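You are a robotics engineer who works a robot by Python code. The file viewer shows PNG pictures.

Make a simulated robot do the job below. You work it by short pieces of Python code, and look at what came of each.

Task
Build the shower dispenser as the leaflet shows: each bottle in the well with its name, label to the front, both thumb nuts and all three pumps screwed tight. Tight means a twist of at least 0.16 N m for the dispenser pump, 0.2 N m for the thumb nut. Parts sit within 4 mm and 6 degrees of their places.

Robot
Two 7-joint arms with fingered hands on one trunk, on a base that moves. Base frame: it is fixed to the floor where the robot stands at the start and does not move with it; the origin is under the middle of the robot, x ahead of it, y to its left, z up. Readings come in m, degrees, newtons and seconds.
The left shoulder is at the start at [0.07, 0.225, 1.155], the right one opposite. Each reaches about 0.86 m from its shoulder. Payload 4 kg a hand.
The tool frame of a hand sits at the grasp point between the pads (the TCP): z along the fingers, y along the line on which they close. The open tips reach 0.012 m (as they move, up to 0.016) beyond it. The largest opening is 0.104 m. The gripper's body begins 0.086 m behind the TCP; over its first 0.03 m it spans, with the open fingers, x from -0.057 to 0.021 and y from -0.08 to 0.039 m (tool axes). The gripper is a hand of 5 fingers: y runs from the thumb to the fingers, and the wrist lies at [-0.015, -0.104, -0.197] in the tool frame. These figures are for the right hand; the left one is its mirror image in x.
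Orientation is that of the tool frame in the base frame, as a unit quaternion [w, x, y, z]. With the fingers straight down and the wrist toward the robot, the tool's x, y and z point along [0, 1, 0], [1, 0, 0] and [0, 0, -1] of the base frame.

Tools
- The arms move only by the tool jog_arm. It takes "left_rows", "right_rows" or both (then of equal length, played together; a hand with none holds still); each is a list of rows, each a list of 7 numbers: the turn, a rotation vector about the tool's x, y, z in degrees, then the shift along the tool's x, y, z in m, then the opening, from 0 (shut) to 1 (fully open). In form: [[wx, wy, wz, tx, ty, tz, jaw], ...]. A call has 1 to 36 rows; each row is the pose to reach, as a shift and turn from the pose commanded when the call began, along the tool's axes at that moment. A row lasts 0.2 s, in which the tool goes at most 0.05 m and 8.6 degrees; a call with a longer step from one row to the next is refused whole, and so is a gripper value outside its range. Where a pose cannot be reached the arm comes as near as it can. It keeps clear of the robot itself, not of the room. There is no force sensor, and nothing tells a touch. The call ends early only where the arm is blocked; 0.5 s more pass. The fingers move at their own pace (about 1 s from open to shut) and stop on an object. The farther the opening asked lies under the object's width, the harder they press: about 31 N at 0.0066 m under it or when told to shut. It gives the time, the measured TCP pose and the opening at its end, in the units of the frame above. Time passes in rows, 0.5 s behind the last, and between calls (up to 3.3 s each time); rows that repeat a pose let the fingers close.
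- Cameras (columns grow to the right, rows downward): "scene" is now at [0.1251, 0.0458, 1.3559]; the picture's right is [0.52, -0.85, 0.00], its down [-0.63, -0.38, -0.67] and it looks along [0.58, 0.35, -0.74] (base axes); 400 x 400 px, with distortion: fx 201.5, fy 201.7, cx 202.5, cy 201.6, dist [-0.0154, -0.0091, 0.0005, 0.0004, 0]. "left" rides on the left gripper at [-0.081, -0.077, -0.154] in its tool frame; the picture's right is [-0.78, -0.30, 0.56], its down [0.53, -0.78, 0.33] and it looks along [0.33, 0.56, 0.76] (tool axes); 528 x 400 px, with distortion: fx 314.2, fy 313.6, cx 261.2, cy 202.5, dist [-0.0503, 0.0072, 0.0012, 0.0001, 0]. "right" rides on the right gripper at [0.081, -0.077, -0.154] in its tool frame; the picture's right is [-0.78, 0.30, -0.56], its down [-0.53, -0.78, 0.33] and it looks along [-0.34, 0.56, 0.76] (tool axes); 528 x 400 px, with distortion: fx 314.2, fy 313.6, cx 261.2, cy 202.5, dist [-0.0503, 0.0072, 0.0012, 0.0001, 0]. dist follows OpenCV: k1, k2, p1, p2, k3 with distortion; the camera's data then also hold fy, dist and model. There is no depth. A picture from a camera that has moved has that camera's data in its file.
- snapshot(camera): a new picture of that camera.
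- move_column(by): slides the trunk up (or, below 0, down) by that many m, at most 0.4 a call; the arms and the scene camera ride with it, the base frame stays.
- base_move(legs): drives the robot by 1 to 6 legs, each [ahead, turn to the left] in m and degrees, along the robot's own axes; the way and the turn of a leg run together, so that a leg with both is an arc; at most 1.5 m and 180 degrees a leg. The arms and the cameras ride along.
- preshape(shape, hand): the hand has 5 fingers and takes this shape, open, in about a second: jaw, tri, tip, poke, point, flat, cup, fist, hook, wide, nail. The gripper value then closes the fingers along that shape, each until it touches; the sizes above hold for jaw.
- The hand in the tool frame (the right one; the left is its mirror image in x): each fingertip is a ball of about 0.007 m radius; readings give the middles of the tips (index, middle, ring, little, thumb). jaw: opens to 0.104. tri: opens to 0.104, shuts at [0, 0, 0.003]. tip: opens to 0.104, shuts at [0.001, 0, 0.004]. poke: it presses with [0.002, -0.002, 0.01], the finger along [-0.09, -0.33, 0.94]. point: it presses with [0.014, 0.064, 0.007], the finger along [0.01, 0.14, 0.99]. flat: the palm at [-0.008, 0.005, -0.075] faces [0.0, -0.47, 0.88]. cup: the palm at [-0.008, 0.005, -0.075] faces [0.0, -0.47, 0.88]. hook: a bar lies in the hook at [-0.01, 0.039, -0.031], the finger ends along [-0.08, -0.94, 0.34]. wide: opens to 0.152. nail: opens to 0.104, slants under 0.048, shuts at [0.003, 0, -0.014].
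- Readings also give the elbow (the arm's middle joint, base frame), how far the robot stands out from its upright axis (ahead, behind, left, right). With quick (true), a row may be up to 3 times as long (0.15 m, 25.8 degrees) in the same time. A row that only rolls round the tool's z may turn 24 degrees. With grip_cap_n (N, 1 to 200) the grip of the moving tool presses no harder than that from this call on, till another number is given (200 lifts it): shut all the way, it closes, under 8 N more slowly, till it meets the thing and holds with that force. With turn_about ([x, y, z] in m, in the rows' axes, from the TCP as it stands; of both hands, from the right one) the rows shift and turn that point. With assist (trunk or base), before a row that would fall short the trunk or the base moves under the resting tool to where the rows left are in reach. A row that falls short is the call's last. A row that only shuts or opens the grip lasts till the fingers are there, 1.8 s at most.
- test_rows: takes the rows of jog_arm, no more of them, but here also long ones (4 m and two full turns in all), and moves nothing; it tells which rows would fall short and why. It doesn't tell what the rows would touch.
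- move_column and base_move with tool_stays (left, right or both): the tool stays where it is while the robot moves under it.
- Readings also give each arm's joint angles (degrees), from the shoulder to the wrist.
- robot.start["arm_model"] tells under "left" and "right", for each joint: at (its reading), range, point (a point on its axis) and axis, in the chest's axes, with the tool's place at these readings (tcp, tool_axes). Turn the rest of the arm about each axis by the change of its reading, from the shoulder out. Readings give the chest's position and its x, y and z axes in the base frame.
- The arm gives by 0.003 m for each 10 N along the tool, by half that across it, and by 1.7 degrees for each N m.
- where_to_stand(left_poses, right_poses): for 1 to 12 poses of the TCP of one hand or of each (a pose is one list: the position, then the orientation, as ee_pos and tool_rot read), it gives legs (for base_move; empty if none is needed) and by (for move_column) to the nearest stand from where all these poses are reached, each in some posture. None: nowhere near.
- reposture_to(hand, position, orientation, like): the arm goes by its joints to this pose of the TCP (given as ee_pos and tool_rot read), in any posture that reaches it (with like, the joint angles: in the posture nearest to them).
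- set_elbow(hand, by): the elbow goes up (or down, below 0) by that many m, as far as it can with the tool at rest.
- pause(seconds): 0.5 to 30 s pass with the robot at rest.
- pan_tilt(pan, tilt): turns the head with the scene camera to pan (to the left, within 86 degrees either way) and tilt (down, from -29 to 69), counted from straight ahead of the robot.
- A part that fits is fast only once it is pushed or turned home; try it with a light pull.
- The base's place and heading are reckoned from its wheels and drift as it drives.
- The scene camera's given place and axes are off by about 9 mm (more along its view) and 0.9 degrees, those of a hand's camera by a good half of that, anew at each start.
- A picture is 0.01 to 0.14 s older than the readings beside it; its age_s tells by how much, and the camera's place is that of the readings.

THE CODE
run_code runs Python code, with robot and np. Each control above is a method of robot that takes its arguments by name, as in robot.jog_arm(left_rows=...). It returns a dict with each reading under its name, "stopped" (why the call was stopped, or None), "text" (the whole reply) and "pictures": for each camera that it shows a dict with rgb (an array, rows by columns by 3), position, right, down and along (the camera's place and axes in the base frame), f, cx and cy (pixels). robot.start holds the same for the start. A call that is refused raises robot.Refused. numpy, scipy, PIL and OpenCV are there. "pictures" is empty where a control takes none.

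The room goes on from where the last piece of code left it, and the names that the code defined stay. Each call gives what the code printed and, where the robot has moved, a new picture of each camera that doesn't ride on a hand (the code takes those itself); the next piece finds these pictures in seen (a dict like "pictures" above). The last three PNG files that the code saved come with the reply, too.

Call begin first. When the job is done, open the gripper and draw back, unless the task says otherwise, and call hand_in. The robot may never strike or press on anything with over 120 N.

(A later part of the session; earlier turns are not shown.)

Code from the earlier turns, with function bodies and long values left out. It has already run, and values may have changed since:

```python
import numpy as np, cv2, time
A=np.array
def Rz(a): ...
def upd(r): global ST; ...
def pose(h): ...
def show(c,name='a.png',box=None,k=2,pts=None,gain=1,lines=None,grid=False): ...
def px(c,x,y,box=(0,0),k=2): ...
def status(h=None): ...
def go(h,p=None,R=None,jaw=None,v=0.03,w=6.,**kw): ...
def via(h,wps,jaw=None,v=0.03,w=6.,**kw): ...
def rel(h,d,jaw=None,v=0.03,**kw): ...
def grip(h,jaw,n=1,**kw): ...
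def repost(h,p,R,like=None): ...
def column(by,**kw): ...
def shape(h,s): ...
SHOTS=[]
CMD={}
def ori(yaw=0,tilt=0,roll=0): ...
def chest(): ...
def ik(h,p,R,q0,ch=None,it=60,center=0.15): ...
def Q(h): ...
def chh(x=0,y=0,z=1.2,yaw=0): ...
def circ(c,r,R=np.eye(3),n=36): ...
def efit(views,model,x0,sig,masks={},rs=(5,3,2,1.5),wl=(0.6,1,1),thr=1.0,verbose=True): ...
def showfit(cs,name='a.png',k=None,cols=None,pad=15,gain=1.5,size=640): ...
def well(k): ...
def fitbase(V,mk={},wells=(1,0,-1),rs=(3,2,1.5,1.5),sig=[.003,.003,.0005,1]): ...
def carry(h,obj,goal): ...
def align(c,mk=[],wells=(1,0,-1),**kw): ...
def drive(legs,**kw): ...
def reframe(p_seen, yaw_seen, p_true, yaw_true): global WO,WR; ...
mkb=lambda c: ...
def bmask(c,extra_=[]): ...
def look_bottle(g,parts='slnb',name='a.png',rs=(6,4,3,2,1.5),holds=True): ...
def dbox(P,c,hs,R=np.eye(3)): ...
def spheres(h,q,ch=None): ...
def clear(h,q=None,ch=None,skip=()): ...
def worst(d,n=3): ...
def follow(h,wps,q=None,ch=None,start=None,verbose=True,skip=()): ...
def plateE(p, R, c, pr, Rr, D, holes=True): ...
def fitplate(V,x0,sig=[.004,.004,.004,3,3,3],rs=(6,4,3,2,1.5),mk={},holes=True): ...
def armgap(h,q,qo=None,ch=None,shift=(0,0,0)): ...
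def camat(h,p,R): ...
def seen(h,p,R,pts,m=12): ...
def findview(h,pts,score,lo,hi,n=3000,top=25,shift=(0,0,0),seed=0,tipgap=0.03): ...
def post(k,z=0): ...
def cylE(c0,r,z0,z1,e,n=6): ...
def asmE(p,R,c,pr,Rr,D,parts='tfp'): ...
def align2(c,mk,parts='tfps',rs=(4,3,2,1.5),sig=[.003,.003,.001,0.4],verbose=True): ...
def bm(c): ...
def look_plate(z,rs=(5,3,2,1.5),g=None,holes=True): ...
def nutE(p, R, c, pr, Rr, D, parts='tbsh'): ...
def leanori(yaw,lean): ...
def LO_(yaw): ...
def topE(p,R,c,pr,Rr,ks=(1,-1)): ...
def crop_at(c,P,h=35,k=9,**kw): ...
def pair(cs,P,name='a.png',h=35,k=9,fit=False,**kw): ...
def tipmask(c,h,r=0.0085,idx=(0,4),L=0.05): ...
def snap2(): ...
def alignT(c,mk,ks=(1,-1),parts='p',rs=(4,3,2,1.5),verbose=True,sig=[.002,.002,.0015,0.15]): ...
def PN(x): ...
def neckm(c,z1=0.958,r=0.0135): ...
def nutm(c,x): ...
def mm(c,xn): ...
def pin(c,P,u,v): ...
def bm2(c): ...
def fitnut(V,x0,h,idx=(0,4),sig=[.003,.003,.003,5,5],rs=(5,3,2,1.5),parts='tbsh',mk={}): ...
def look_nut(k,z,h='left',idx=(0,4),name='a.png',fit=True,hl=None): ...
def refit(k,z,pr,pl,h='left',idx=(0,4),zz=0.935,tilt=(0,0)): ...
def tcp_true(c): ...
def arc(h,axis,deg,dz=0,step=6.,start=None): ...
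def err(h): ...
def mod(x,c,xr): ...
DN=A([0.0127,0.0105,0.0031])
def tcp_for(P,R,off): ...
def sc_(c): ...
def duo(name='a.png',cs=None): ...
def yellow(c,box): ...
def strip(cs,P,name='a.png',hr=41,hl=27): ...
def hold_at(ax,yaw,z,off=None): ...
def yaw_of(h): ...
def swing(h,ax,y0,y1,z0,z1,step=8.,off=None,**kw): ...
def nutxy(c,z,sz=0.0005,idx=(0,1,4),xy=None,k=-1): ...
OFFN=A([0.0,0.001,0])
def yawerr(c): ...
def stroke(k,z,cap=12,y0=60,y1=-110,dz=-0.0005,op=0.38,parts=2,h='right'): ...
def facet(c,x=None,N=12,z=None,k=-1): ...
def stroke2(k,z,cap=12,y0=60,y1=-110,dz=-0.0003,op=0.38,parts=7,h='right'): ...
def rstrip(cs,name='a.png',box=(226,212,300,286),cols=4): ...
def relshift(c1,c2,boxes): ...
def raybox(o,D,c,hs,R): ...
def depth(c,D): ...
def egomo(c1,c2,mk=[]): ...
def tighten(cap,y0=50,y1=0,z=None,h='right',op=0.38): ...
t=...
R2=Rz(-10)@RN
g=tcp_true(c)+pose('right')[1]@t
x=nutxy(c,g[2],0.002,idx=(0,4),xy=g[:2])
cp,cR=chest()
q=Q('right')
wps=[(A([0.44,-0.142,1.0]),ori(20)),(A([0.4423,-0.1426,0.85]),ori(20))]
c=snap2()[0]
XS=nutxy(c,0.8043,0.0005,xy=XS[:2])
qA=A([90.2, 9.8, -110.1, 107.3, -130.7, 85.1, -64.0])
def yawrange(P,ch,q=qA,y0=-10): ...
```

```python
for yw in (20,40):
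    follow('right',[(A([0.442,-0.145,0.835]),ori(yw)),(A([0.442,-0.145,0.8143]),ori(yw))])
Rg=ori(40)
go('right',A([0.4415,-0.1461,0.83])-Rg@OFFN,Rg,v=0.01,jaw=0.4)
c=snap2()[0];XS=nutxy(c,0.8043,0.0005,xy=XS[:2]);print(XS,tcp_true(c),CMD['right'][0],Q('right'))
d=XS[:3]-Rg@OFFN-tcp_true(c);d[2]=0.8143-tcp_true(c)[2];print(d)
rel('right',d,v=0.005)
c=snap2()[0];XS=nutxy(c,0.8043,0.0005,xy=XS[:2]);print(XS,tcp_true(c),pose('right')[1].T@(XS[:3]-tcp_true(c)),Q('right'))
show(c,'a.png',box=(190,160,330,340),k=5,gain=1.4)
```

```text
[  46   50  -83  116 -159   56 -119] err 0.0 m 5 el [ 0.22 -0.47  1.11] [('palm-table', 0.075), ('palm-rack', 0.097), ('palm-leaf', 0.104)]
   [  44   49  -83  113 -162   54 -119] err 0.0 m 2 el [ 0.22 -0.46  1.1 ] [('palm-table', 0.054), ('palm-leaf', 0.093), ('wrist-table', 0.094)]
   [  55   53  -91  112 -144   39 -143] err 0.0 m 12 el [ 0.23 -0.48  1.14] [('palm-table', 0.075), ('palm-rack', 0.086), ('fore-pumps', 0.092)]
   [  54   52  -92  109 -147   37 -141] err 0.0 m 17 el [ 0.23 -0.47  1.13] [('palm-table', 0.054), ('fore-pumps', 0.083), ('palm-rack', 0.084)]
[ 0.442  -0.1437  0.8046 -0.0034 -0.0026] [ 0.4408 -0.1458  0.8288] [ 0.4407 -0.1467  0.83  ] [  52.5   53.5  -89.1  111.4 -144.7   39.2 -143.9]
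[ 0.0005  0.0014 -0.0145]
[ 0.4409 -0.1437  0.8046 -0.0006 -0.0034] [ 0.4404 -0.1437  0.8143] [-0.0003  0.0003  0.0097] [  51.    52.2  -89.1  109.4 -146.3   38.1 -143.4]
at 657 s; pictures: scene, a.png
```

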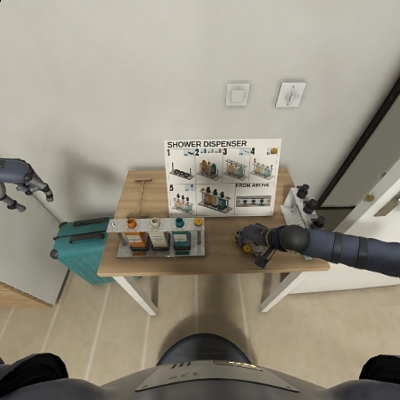

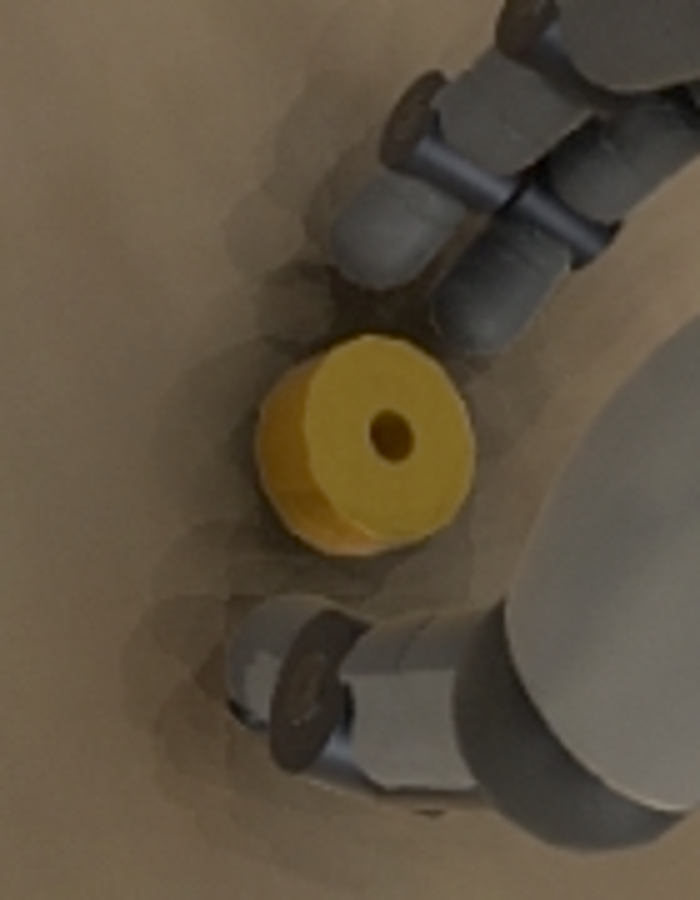

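```python
w=grip('right',0.0,grip_cap_n=12);print(w,A(ST['right_fingertips'])[[0,1,4]])
rel('right',[0,0,0.015],v=0.005)
c=snap2()[0];g=tcp_true(c)+pose('right')[1]@A([0,0.001,0.0097])
x=fitnut([c],np.r_[g,0,0],'right',idx=(0,1,4),sig=[.002,.002,.001,5,5]);TN=pose('right')[1].T@(x[:3]-tcp_true(c));print(x,TN)
show(c,'a.png',box=(190,160,330,340),k=5,gain=1.4);showfit([c],'b.png')
go('right',A([0.44,-0.14,1.02]),ori(30),v=0.025)
status()
for b in [(0.02,0.02,30),(0.035,0.03,30),(0.02,0.025,35)]:
    print(b,yawrange(post(1,0.95),chh(b[0],b[1],1.26,b[2])))
```

```text
0.0191 [[ 0.0084  0.0157  0.0034]
 [-0.0098  0.0156  0.0034]
 [ 0.0004 -0.018   0.0027]]
fit [ 0.4405 -0.1445  0.819  -1.2971  2.2952] 
 sd [0.0006 0.0002 0.0007 1.3406 1.3041] med 0.13801978708078624 n [33]
[ 0.4405 -0.1445  0.819  -1.2971  2.2952] [-0.     -0.0004  0.0098]
left p [0.4151 0.4197 1.0996] z [ 0.002  0.006 -1.   ] y [ 0.501 -0.865 -0.004] w 0.0476 q [30.8, 92.2, -26.2, 101.8, 121.4, -70.4, -53.2] elb [0.068 0.555 1.276]
right p [ 0.4395 -0.14    1.0173] z [ 0.005  0.003 -1.   ] y [0.864 0.503 0.006] w 0.0167 q [71.4, 57.9, -78.7, 130.5, -126.4, 65.5, -133.6] elb [ 0.24  -0.493  1.205]
t 661.6 chest [-0.0155  0.0001  1.2606]
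(0.02, 0.02, 30) [np.float64(95.0), np.float64(-180.0)]
(0.035, 0.03, 30) [np.float64(95.0), np.float64(-180.0)]
(0.02, 0.025, 35) [np.float64(95.0), np.float64(-175.0)]
at 662 s; pictures: scene, a.png, b.png
```

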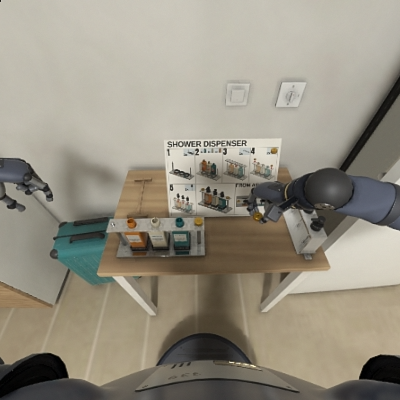

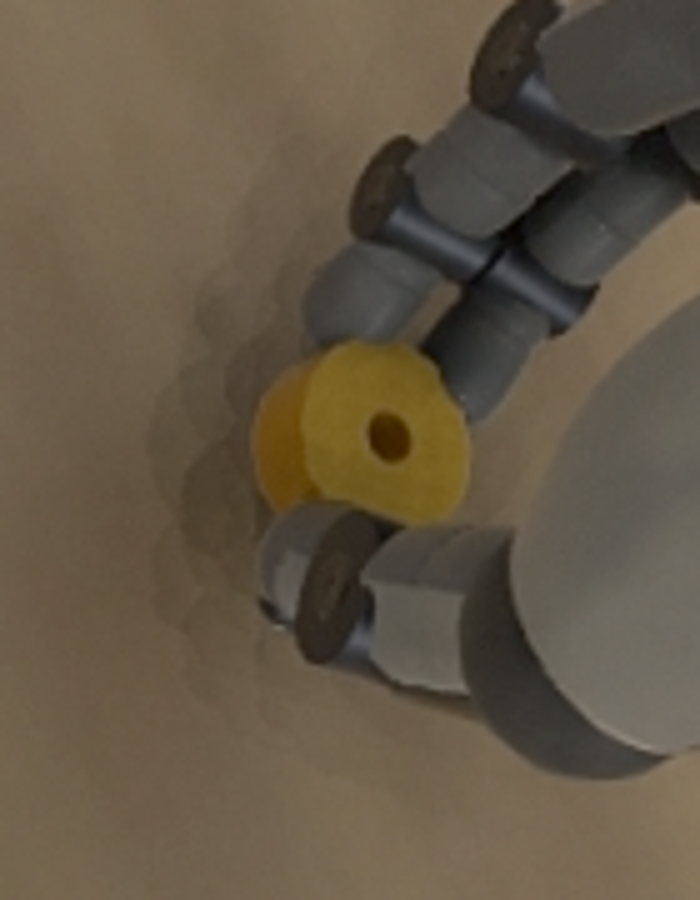

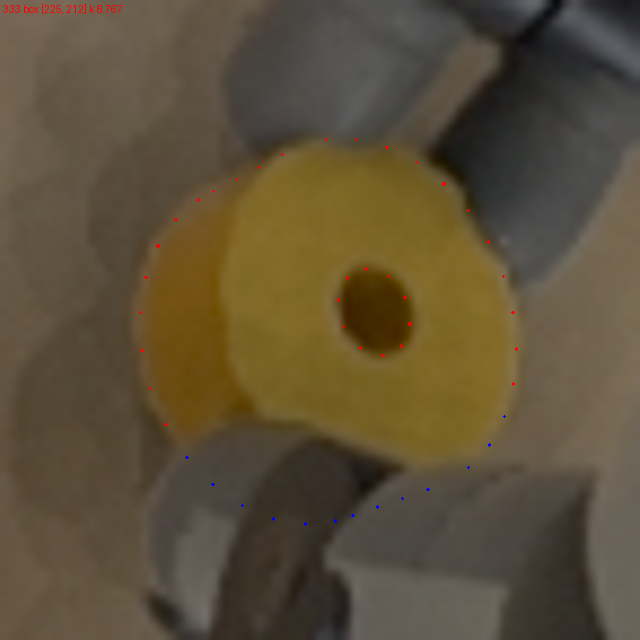

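```python
drive([[0,30]]);drive([[0.05,0]]);robot.pan_tilt(pan=0,tilt=55);status()
cp,cR=chest();HD=np.degrees(np.arctan2(cR[1,0],cR[0,0]))
def T30(p,R): return post(1,0)+Rz(30)@(A(p)-post(-1,0)),Rz(30)@R
LW=[T30((0.45,0.30,1.05),ori(-80,0,5)),T30((0.41,0.20,1.02),ori(-80,20,15)),T30((0.37,0.14,0.95),ori(-66,38,16))]
follow('left',LW)
wps=[(post(1,1.02),ori(75))]
follow('right',wps)
```

```text
chest [-0.0151 -0.0002  1.2606] heading 30.5
chest [0.0271 0.0264 1.2606] heading 30.47
left p [0.186  0.6052 1.0986] z [-0.002  0.006 -1.   ] y [ 0.87  -0.492 -0.004] w 0.0476 q [30.7, 92.4, -26.3, 101.9, 121.5, -70.2, -53.3] elb [-0.181  0.544  1.276]
right p [0.4916 0.1346 1.0196] z [ 0.003  0.005 -1.   ] y [0.489 0.872 0.006] w 0.0167 q [71.5, 57.8, -78.7, 130.4, -126.2, 65.4, -133.8] elb [ 0.498 -0.274  1.202]
t 665.2 chest [0.0271 0.0264 1.2606]
   [ 46  61 -34 101  99 -82 -53] err 0.0 m 33 el [-0.06  0.57  1.15] [('palm-disp', 0.231), ('wrist-disp', 0.313), ('palm-table', 0.314)]
   [ 20  65 -26 120 101 -48 -56] err 0.0 m 24 el [-0.12  0.55  1.13] [('palm-disp', 0.164), ('wrist-disp', 0.237), ('palm-table', 0.266)]
   [ -7  58 -27 126  91 -13 -61] err 0.0 m 18 el [-0.17  0.49  1.08] [('palm-disp', 0.117), ('palm-table', 0.18), ('wrist-disp', 0.188)]
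   [  86   29  -93  108 -119   57 -137] err 0.0 m 17 el [ 0.53 -0.11  1.24] [('palm-disp', 0.099), ('wrist-disp', 0.139), ('palm-strut', 0.145)]
at 666 s; pictures: scene
```

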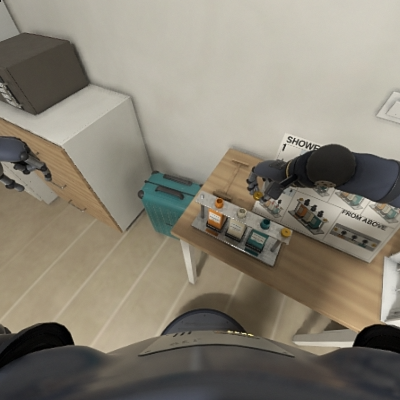

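```python
go('right',post(1,1.02),ori(75),v=0.02)
via('left',LW,v=0.025)
print(armgap('right',Q('right')))
go('right',post(1,0.972),ori(75),v=0.01)
status();print(armgap('right',Q('right')))
cs=snap2();show(cs[0],'a.png',pts=[post(1,0.935),post(1,0.9485)]);show(cs[1],'b.png',pts=[post(1,0.935),post(1,0.9485)])
pair(cs,post(1,0.952),'c.png',h=41,k=8,gain=1.2,lines=[circ(post(1,0.9485),0.003),circ(post(1,0.935),0.0036)])
```

```text
(0.11443048559390127, 'palm/palm')
left p [0.3171 0.3476 0.9499] z [ 0.638 -0.123 -0.76 ] y [ 0.638 -0.469  0.611] w 0.0476 q [-8.6, 57.9, -24.7, 126.6, 90.5, -13.7, -60.8] elb [-0.17   0.489  1.077]
right p [0.4578 0.2976 0.9712] z [-0.001  0.001 -1.   ] y [0.262 0.965 0.001] w 0.0167 q [70.7, 28.6, -83.7, 106.6, -128.5, 61.1, -142.2] elb [ 0.518 -0.111  1.162]
t 673.7 chest [0.0283 0.027  1.2602]
(0.10177340369809972, 'cam/palm')
at 674 s; pictures: scene, a.png, b.png, c.png
```

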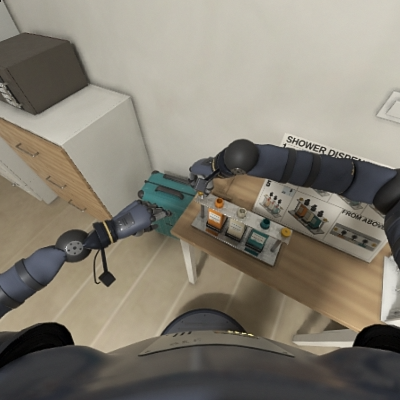

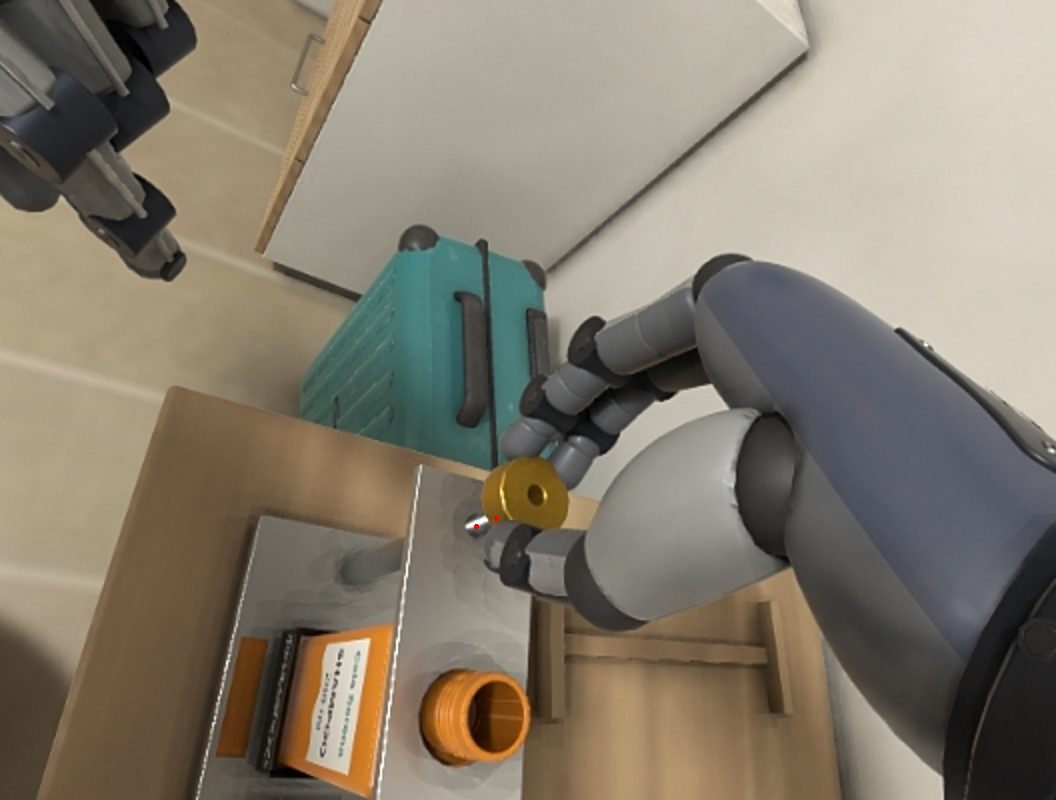

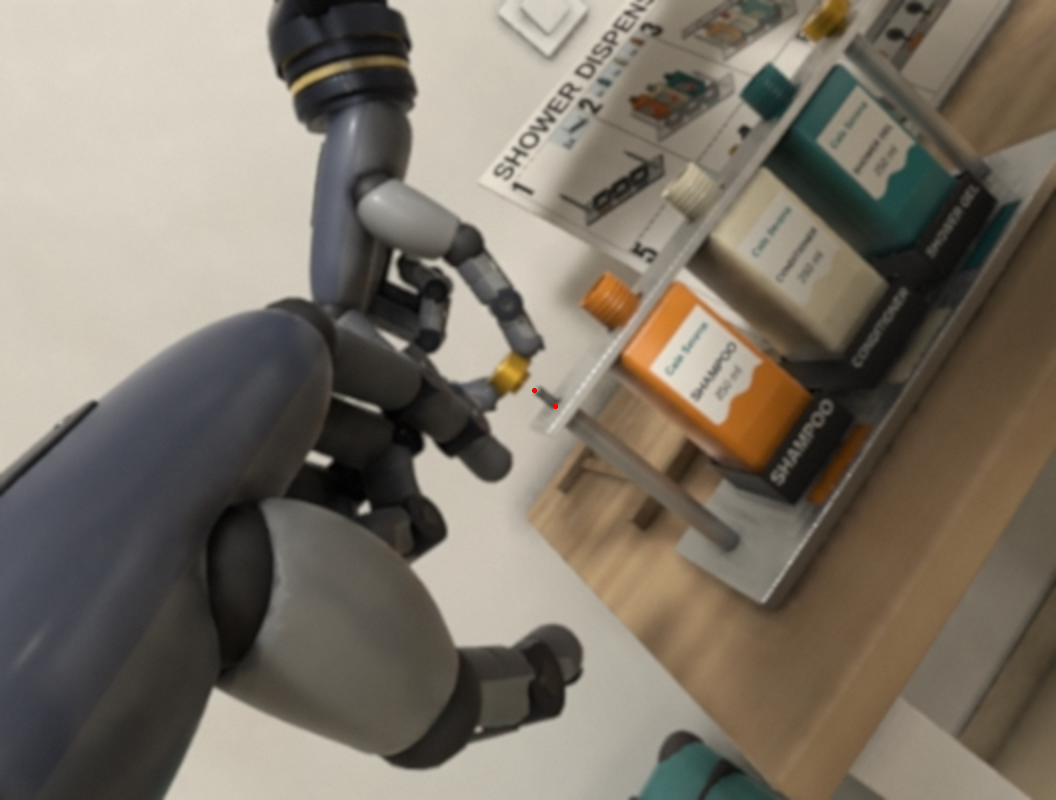

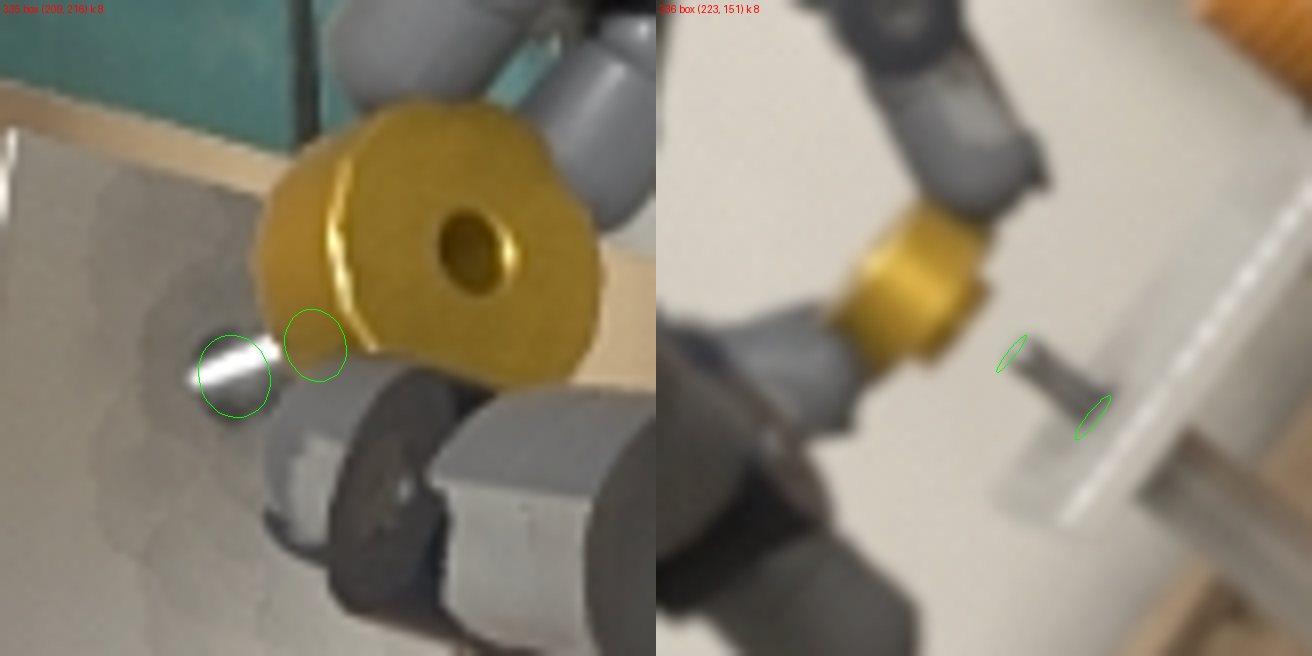

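```python
xn=refit(1,0.9615,(233,378,(209,216)),(441,410,(223,151)),h='right',idx=(0,1,4))
```

```text
[0.0915 0.1649 0.1014] [ 0.0621  1.0986 -0.1963]
fit [0.4577 0.2989 0.9594 0.4265 2.9484] 
 sd [0.0001 0.0002 0.0001 0.8496 0.7068] med 0.24490329571812514 n [34, 33]
nut-post mm [  0.2398   3.2152 959.3661] tilt [0.4265 2.9484]
at 674 s; pictures: a.png
```

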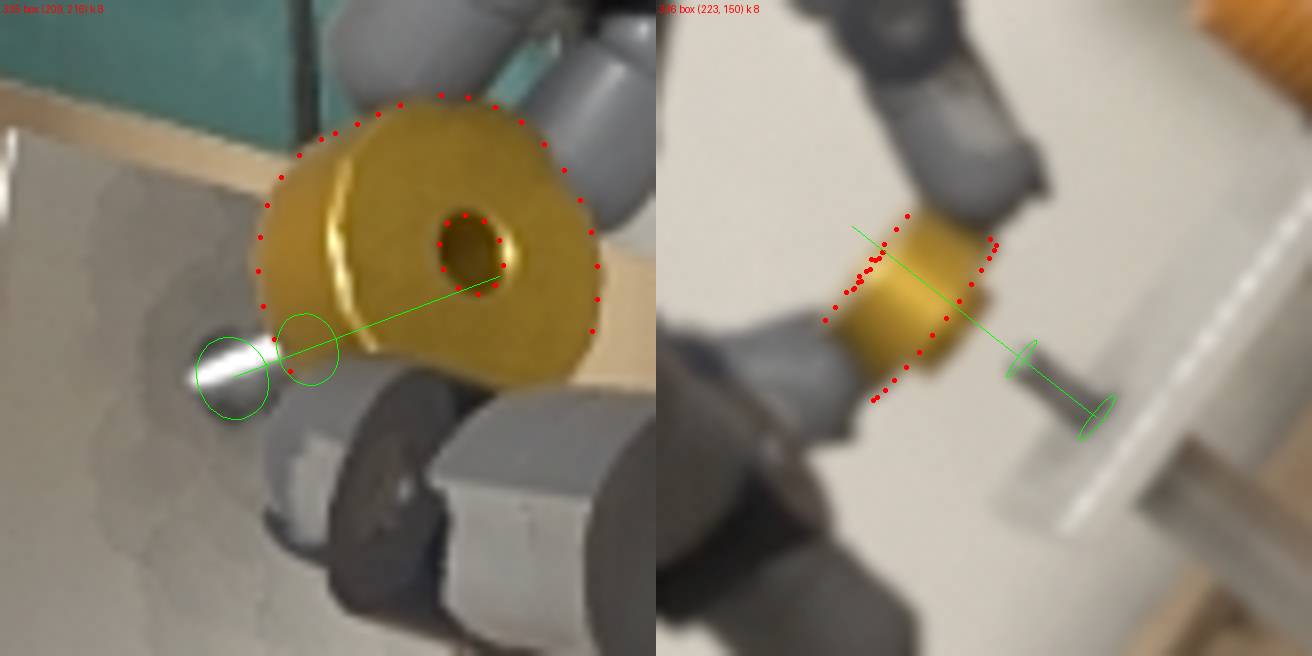

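```python
rel('right',[-0.0002,-0.0032,-0.005],v=0.004)
cs=snap2()
pair(cs,post(1,0.952),'c.png',h=41,k=8,gain=1.2,lines=[circ(post(1,0.9485),0.003),circ(post(1,0.935),0.0036)]);print(CMD['right'][0],tcp_true(cs[0]))
```

```text
[0.4572 0.2924 0.967 ] [0.4563 0.2949 0.965 ]
at 674 s; pictures: scene, c.png
```

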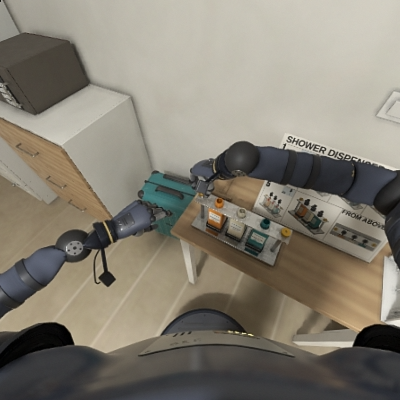

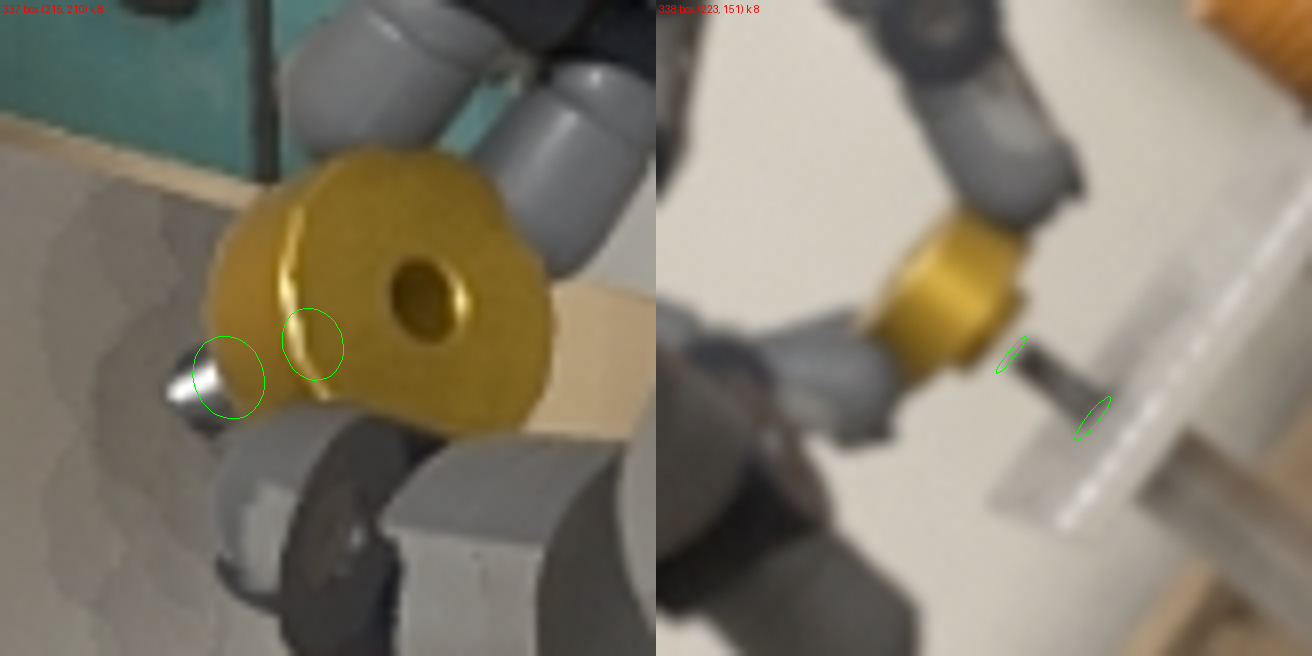

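```python
xn=refit(1,0.954,(212,391,(215,210)),(441,410,(223,151)),h='right',idx=(0,1,4))
```

```text
[0.9791 1.2631 0.9593] [ 0.0624  1.244  -0.2612]
fit [0.4579 0.2968 0.9549 0.7494 2.7978] 
 sd [0.0002 0.0002 0.0001 0.8972 0.7343] med 0.2721646553599679 n [34, 32]
nut-post mm [  0.4522   1.1796 954.8777] tilt [0.7494 2.7978]
at 674 s; pictures: a.png
```

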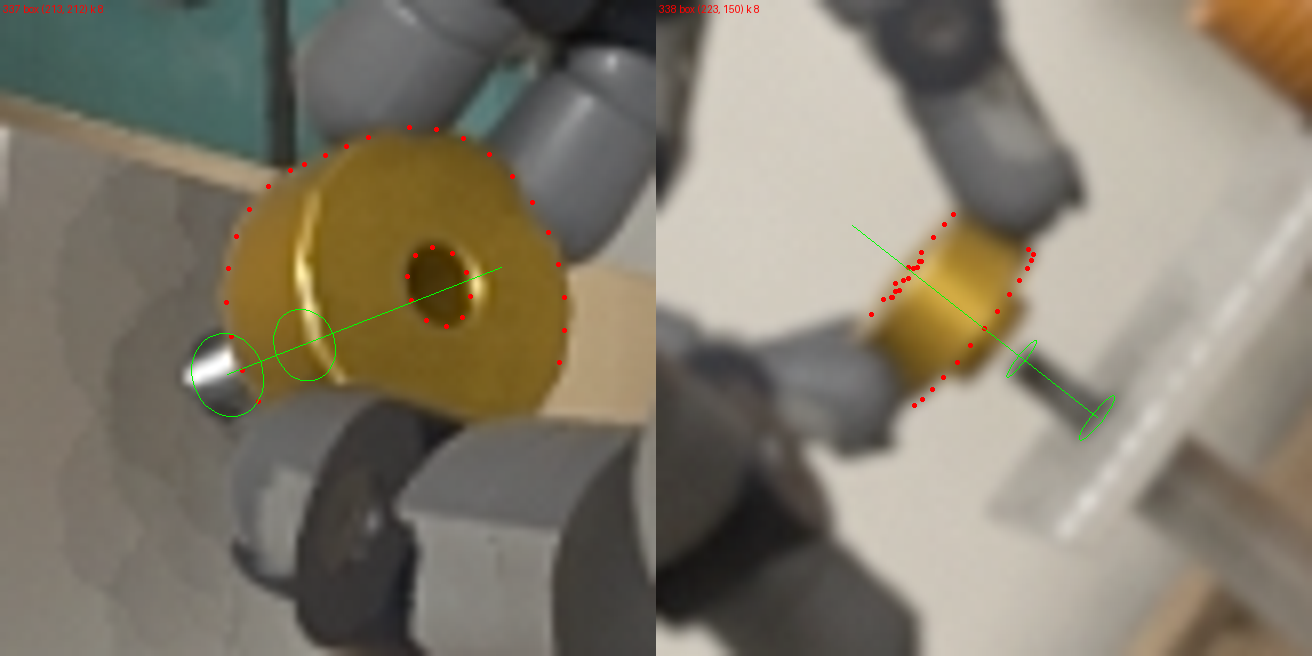

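```python
cref=SHOTS[-2]
rel('right',[-0.0004,-0.0011,-0.0022],v=0.003)
cs=snap2();print(egomo(cref,cs[0]))
pin(cs[1],post(1,0.935),*px(cs[1],441,410,(223,151),8)[1:])
pair(cs,post(1,0.952),'c.png',h=41,k=8,gain=1.2,lines=[circ(post(1,0.9475),0.003),circ(post(1,0.935),0.0036),[post(1,0.935),post(1,0.975)]]);print(CMD['right'][0],tcp_true(cs[0]))
```

```text
(array([-0.664,  0.094, -4.025, -0.952, -0.115,  0.209]), 0.013, 81, 0.414)
[0.4568 0.2913 0.9648] [0.4566 0.2946 0.9634]
at 675 s; pictures: scene, c.png
```

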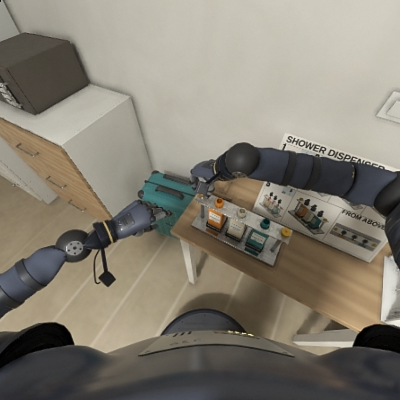

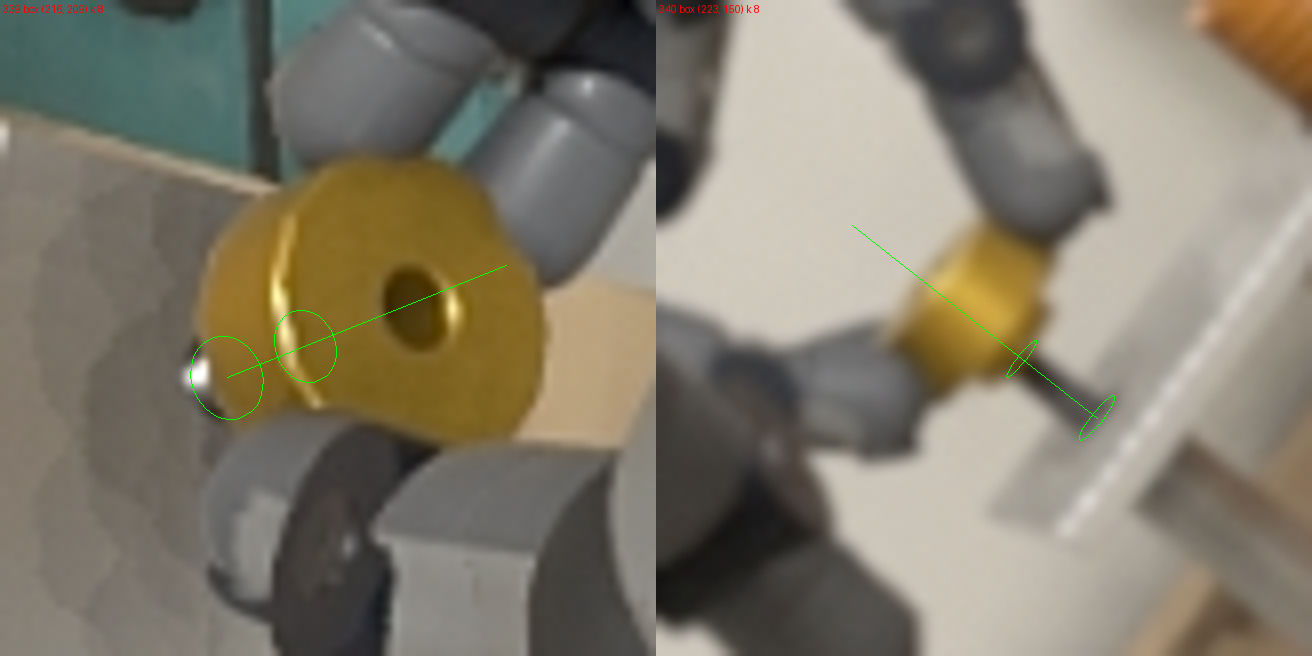

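```python
xn=refit(1,0.951,(228,375,(216,209)),(441,410,(223,151)),h='right',idx=(0,1,4))
d=-(xn[:2]-post(1)[:2]);print(d)
rel('right',[d[0]*0.7,d[1]*0.7,-0.004],v=0.002)
cs=snap2()
pin(cs[1],post(1,0.935),*px(cs[1],441,410,(223,151),8)[1:])
pair(cs,post(1,0.952),'c.png',h=41,k=8,gain=1.2,lines=[circ(post(1,0.9475),0.003),circ(post(1,0.935),0.0036),[post(1,0.935),post(1,0.975)]]);print(CMD['right'][0],tcp_true(cs[0]),err('right'))
```

```text
[-0.0006 -0.2262 -0.0797] [0. 0. 0.]
fit [0.4573 0.295  0.9522 0.3933 2.6978] 
 sd [0.0002 0.0002 0.0001 0.9049 0.7432] med 0.2680049019246919 n [34, 33]
nut-post mm [ -0.1142  -0.6493 952.2143] tilt [0.3933 2.6978]
[0.0001 0.0006]
[0.4569 0.2918 0.9608] [0.4568 0.2945 0.9586] (array([ 0.2196,  2.0909, -1.2   ]), array([ 0.0762,  0.0856, -0.182 ]))
at 676 s; pictures: scene, a.png, c.png
```

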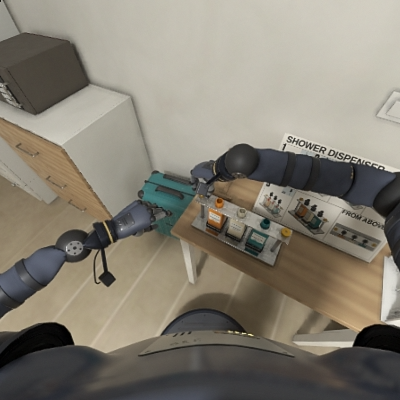

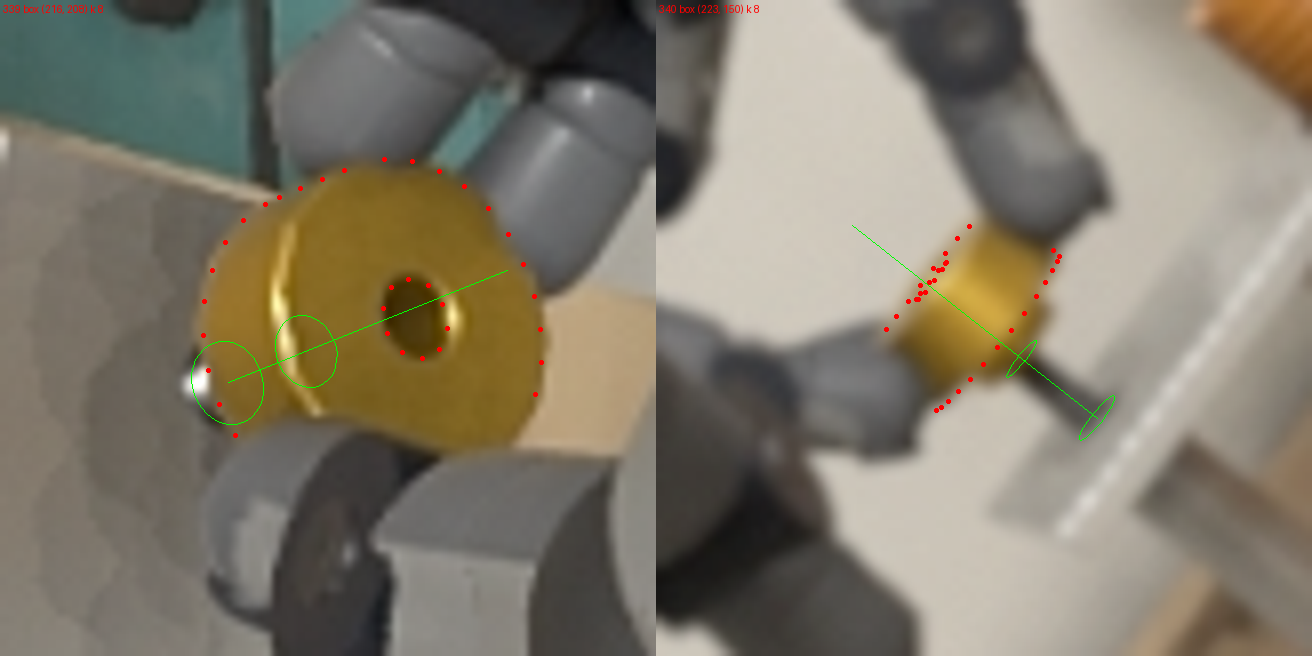

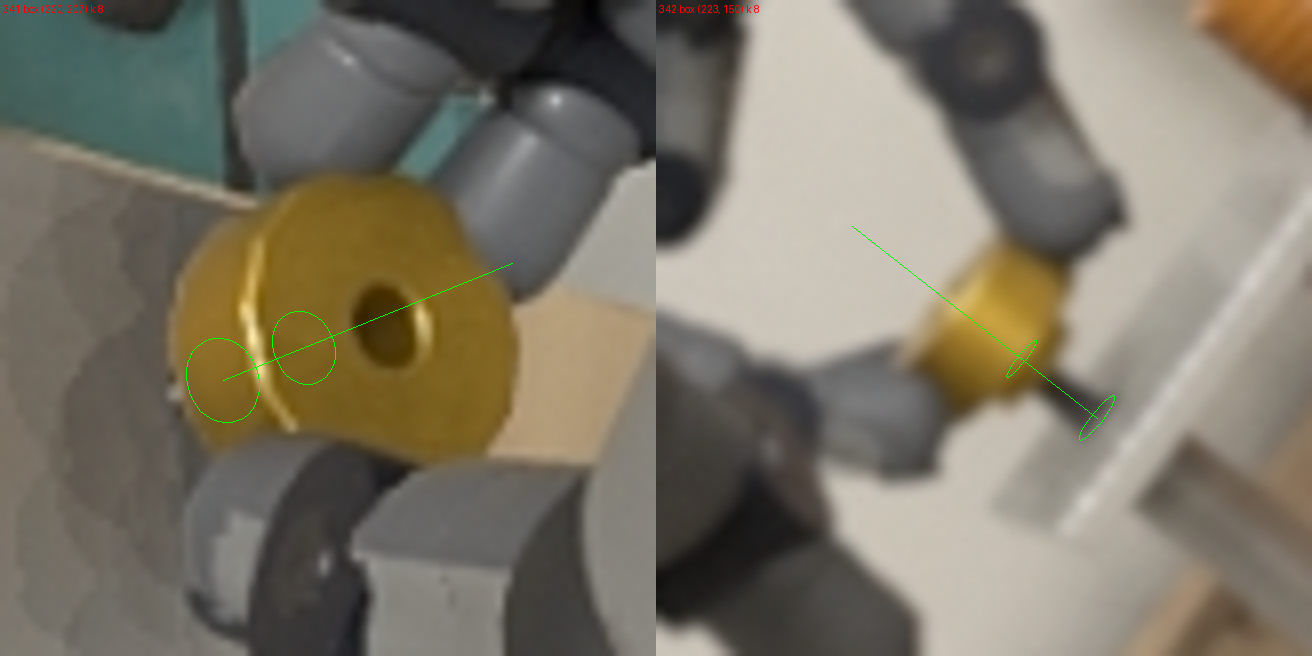

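```python
def leftnut(cl,z,k=1):
    pin(cl,post(1,0.935),*px(cl,441,410,(223,151),8)[1:])
    def mod(x,c,xr): return nutE(*PN(x),c,*PN(xr),DN,'tbs')
    return efit([cl],mod,np.r_[post(k,z),0,0],[.0005,.0005,.003,.5,.5],{cl['id']:tipmask(cl,'right',idx=(0,1,4))},rs=(5,3,2,1.5),wl=(0.4,1,1),verbose=False)
print(leftnut(cs[1],0.948))
for dz in (-0.003,-0.0035):
    rel('right',[0,0,dz],v=0.002)
    cs=snap2();print(leftnut(cs[1],CMD['right'][0][2]-0.0125),CMD['right'][0],err('right'))
pair(cs,post(1,0.952),'c.png',h=41,k=8,gain=1.2,fit=True,lines=[circ(post(1,0.9475),0.003),circ(post(1,0.935),0.0036),[post(1,0.935),post(1,0.975)]])
```

```text
[0.4576 0.296  0.9478 0.0625 0.1935]
[ 0.4576  0.2966  0.9454  0.039  -0.0464] [0.4569 0.2918 0.9578] (array([ 0.4015,  1.0874, -0.6   ]), array([ 0.1618,  0.0093, -0.182 ]))
[0.4576 0.2961 0.943  0.1645 0.187 ] [0.4569 0.2918 0.9543] (array([1.0933, 2.329 , 0.7   ]), array([ 0.1618,  0.0093, -0.182 ]))
Traceback (most recent call last):
  File "code162", line 9, in <module>
    pair(cs,post(1,0.952),'c.png',h=41,k=8,gain=1.2,fit=True,lines=[circ(post(1,0.9475),0.003),circ(post(1,0.935),0.0036),[post(1,0.935),post(1,0.975)]])
    ~~~~^^^^^^^^^^^^^^^^^^^^^^^^^^^^^^^^^^^^^^^^^^^^^^^^^^^^^^^^^^^^^^^^^^^^^^^^^^^^^^^^^^^^^^^^^^^^^^^^^^^^^^^^^^^^^^^^^^^^^^^^^^^^^^^^^^^^^^^^^^^^^^^^^
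KeyError: 'fit'
at 677 s; pictures: scene
```

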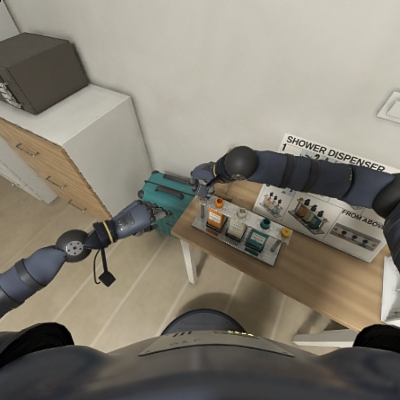

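```python
AX=A([0.4577,0.2932,0]);ZC=0.9543
prev=75
for y1 in (45,15,-15,-45,-80):
    swing('right',AX,prev,y1,ZC,ZC,step=5);prev=y1
    cs=snap2();x=leftnut(cs[1],0.943)
    print(y1,x[:3],err('right')[0].round(1),(tcp_true(cs[0])-CMD['right'][0]).round(4),Q('right').round(0),round(armgap('right',Q('right'))[0],3))
pair(cs,post(1,0.952),'c.png',h=41,k=8,gain=1.2,lines=[circ(post(1,0.9475),0.003),circ(post(1,0.935),0.0036),[post(1,0.935),post(1,0.975)]])
```

```text
45 [0.4574 0.295  0.9427] [1.3 1.5 0.3] [-0.0001  0.0029 -0.0005] [  66.   23.  -83.  109. -147.   81. -109.] 0.059
15 [0.4574 0.2954 0.9412] [1.3 1.7 0.3] [ 0.0002  0.0022 -0.0012] [  71.   14.  -90.  103. -144.   99.  -78.] 0.045
-15 [0.4576 0.2957 0.9433] [ 0.6  1.8 -0.7] [ 0.001   0.0021 -0.0019] [  82.    4. -100.   91. -125.  106.  -47.] 0.065
-45 [0.4575 0.2961 0.9421] [-0.2  0.7  0.1] [-0.0001  0.0024 -0.0002] [  81.   -4.  -99.   75. -112.  113.  -26.] 0.058
-80 [0.4575 0.2958 0.9422] [-0.2  0.2 -0.1] [-0.0001  0.0021 -0.0007] [ 82.  -9. -99.  56. -95. 116.  -4.] 0.056
at 686 s; pictures: scene, c.png
```

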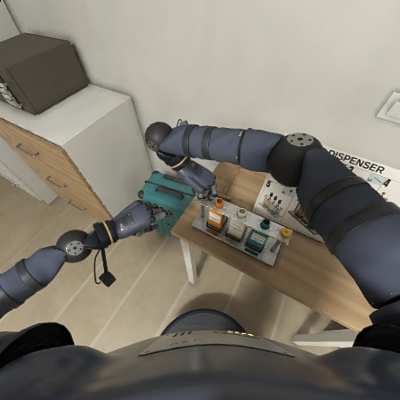

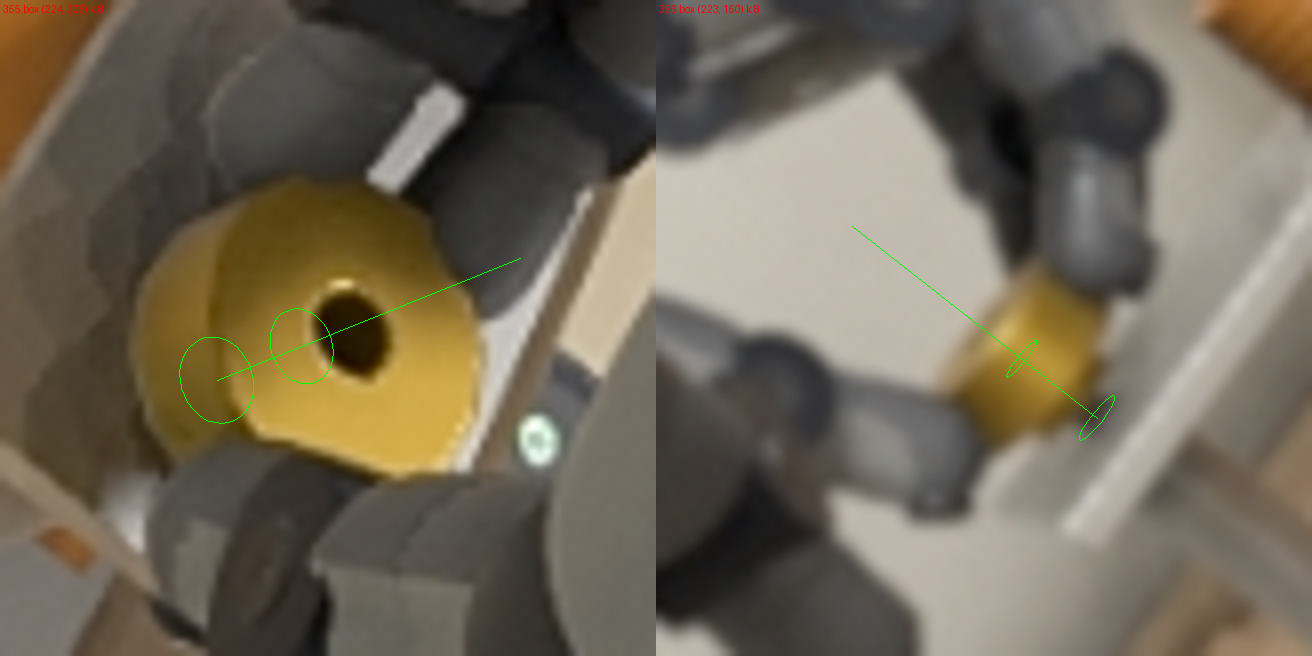

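```python
swing('right',AX,-80,-80.1,ZC,ZC+0.0035,step=5)
cs=snap2();print('pull',leftnut(cs[1],0.943)[:3],err('right')[0].round(1))
swing('right',AX,-80.1,-80.2,ZC+0.0035,ZC-0.0005,step=5)
grip('right',0.38)
cs=snap2();xa=nutxy(cs[0],0.9425,0.001,xy=AX,k=1);print(xa,pose('right')[1].T@(xa[:3]-tcp_true(cs[0])),leftnut(cs[1],0.943)[:3],err('right')[0].round(1))
da=xa[:3]-tcp_true(cs[0])+CMD['right'][0]
swing('right',AX,-80.2,90,ZC-0.0005,ZC-0.0005)
cs=snap2();xb=nutxy(cs[0],0.9425,0.001,xy=AX,k=1);print(xb,pose('right')[1].T@(xb[:3]-tcp_true(cs[0])),leftnut(cs[1],0.943)[:3],err('right')[0].round(1),Q('right'))
db=xb[:3]-tcp_true(cs[0])+CMD['right'][0];print(da,db,(da+db)/2)
pair(cs,post(1,0.952),'c.png',h=41,k=8,gain=1.2,fit=True)
```

```text
pull [0.4575 0.2953 0.9427] [ 0.1  2.7 -3. ]
[0.4577 0.2964 0.9428 0.0001 0.0032] [-0.0005  0.0013  0.0097] [0.4576 0.2958 0.9418] [-0.1  1.5 -1.8]
[ 0.4564  0.2962  0.9425  0.0027 -0.0033] [-0.      0.0013  0.0098] [0.4576 0.2958 0.9422] [ 1.2  2.3 -0.5] [ 103.9   19.9 -129.2  101.5 -108.1   20.5 -143.3]
[0.4572 0.2928 0.9441] [0.4578 0.2934 0.944 ] [0.4575 0.2931 0.9441]
at 693 s; pictures: scene, c.png
```

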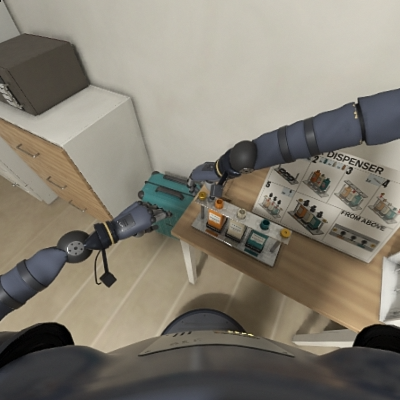

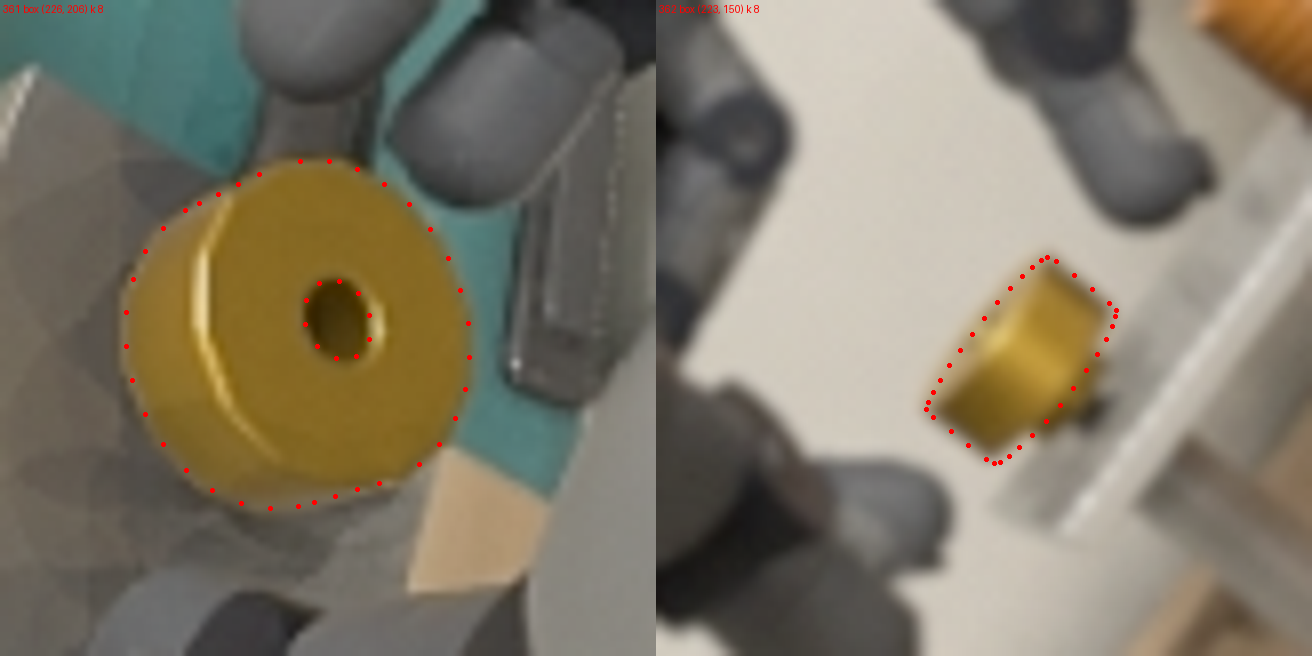

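```python
AX=A([0.4575,0.2931,0])
def strokeL(cap=12,y0=90,y1=-70,zmin=0.9485):
    global ZC
    grip('right',0.38)
    if abs(yaw_of('right')-y0)>1: swing('right',AX,yaw_of('right'),y0,CMD['right'][0][2],ZC)
    c0=snap2();xl=leftnut(c0[1],ZC-0.011)
    ZC=max(zmin,xl[2]+0.0106)
    swing('right',AX,y0,y0-0.1,ZC,ZC)
    w=grip('right',0.0,grip_cap_n=cap)
    swing('right',AX,y0,y1,ZC,max(zmin,ZC-0.0004),step=6)
    ca=snap2();e=err('right')[0].round(1);T=A(ST['right_fingertips'])
    grip('right',0.38);cb=snap2();eg=egomo(ca[0],cb[0])[0]
    print(f'nut z {xl[2]:.4f} ZC {ZC:.4f} w {w} err {e} springback {eg} tips x {(T[[0,1,4],0]*1000).round(1)} q6 {Q("right")[5]}')
    return c0,ca,cb
ZC=0.9532
for i in range(4): c0,ca,cb=strokeL()
print(leftnut(cb[1],ZC-0.011))
pair(cb,post(1,0.952),'c.png',h=41,k=8,gain=1.2)
```

```text
nut z 0.9421 ZC 0.9527 w 0.0163 err [ 1.4  1.2 -0.4] springback [ 0.494 -0.3   -0.55   0.028  0.065 -0.022] tips x [ 9.  -8.8 -1.3] q6 115.4
nut z 0.9419 ZC 0.9525 w 0.0189 err [ 0.1  1.9 -1.9] springback [ 0.565 -0.872 -0.321 -0.058  0.057  0.073] tips x [ 8.5 -7.6 -1.3] q6 115.1
nut z 0.9414 ZC 0.9520 w 0.0202 err [ 1.   1.4 -0.5] springback [ 1.323 -0.458 -0.263  0.051  0.022 -0.852] tips x [ 8.  -7.5 -0.3] q6 115.8
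nut z 0.9410 ZC 0.9516 w 0.0187 err [ 2.6  0.5 -0.8] springback [-0.303  0.215  0.266  0.032  0.108  0.006] tips x [ 9.1 -9.2 -0.3] q6 115.5
[0.4576 0.2955 0.9404 0.1169 0.2803]
at 745 s; pictures: scene, c.png
```

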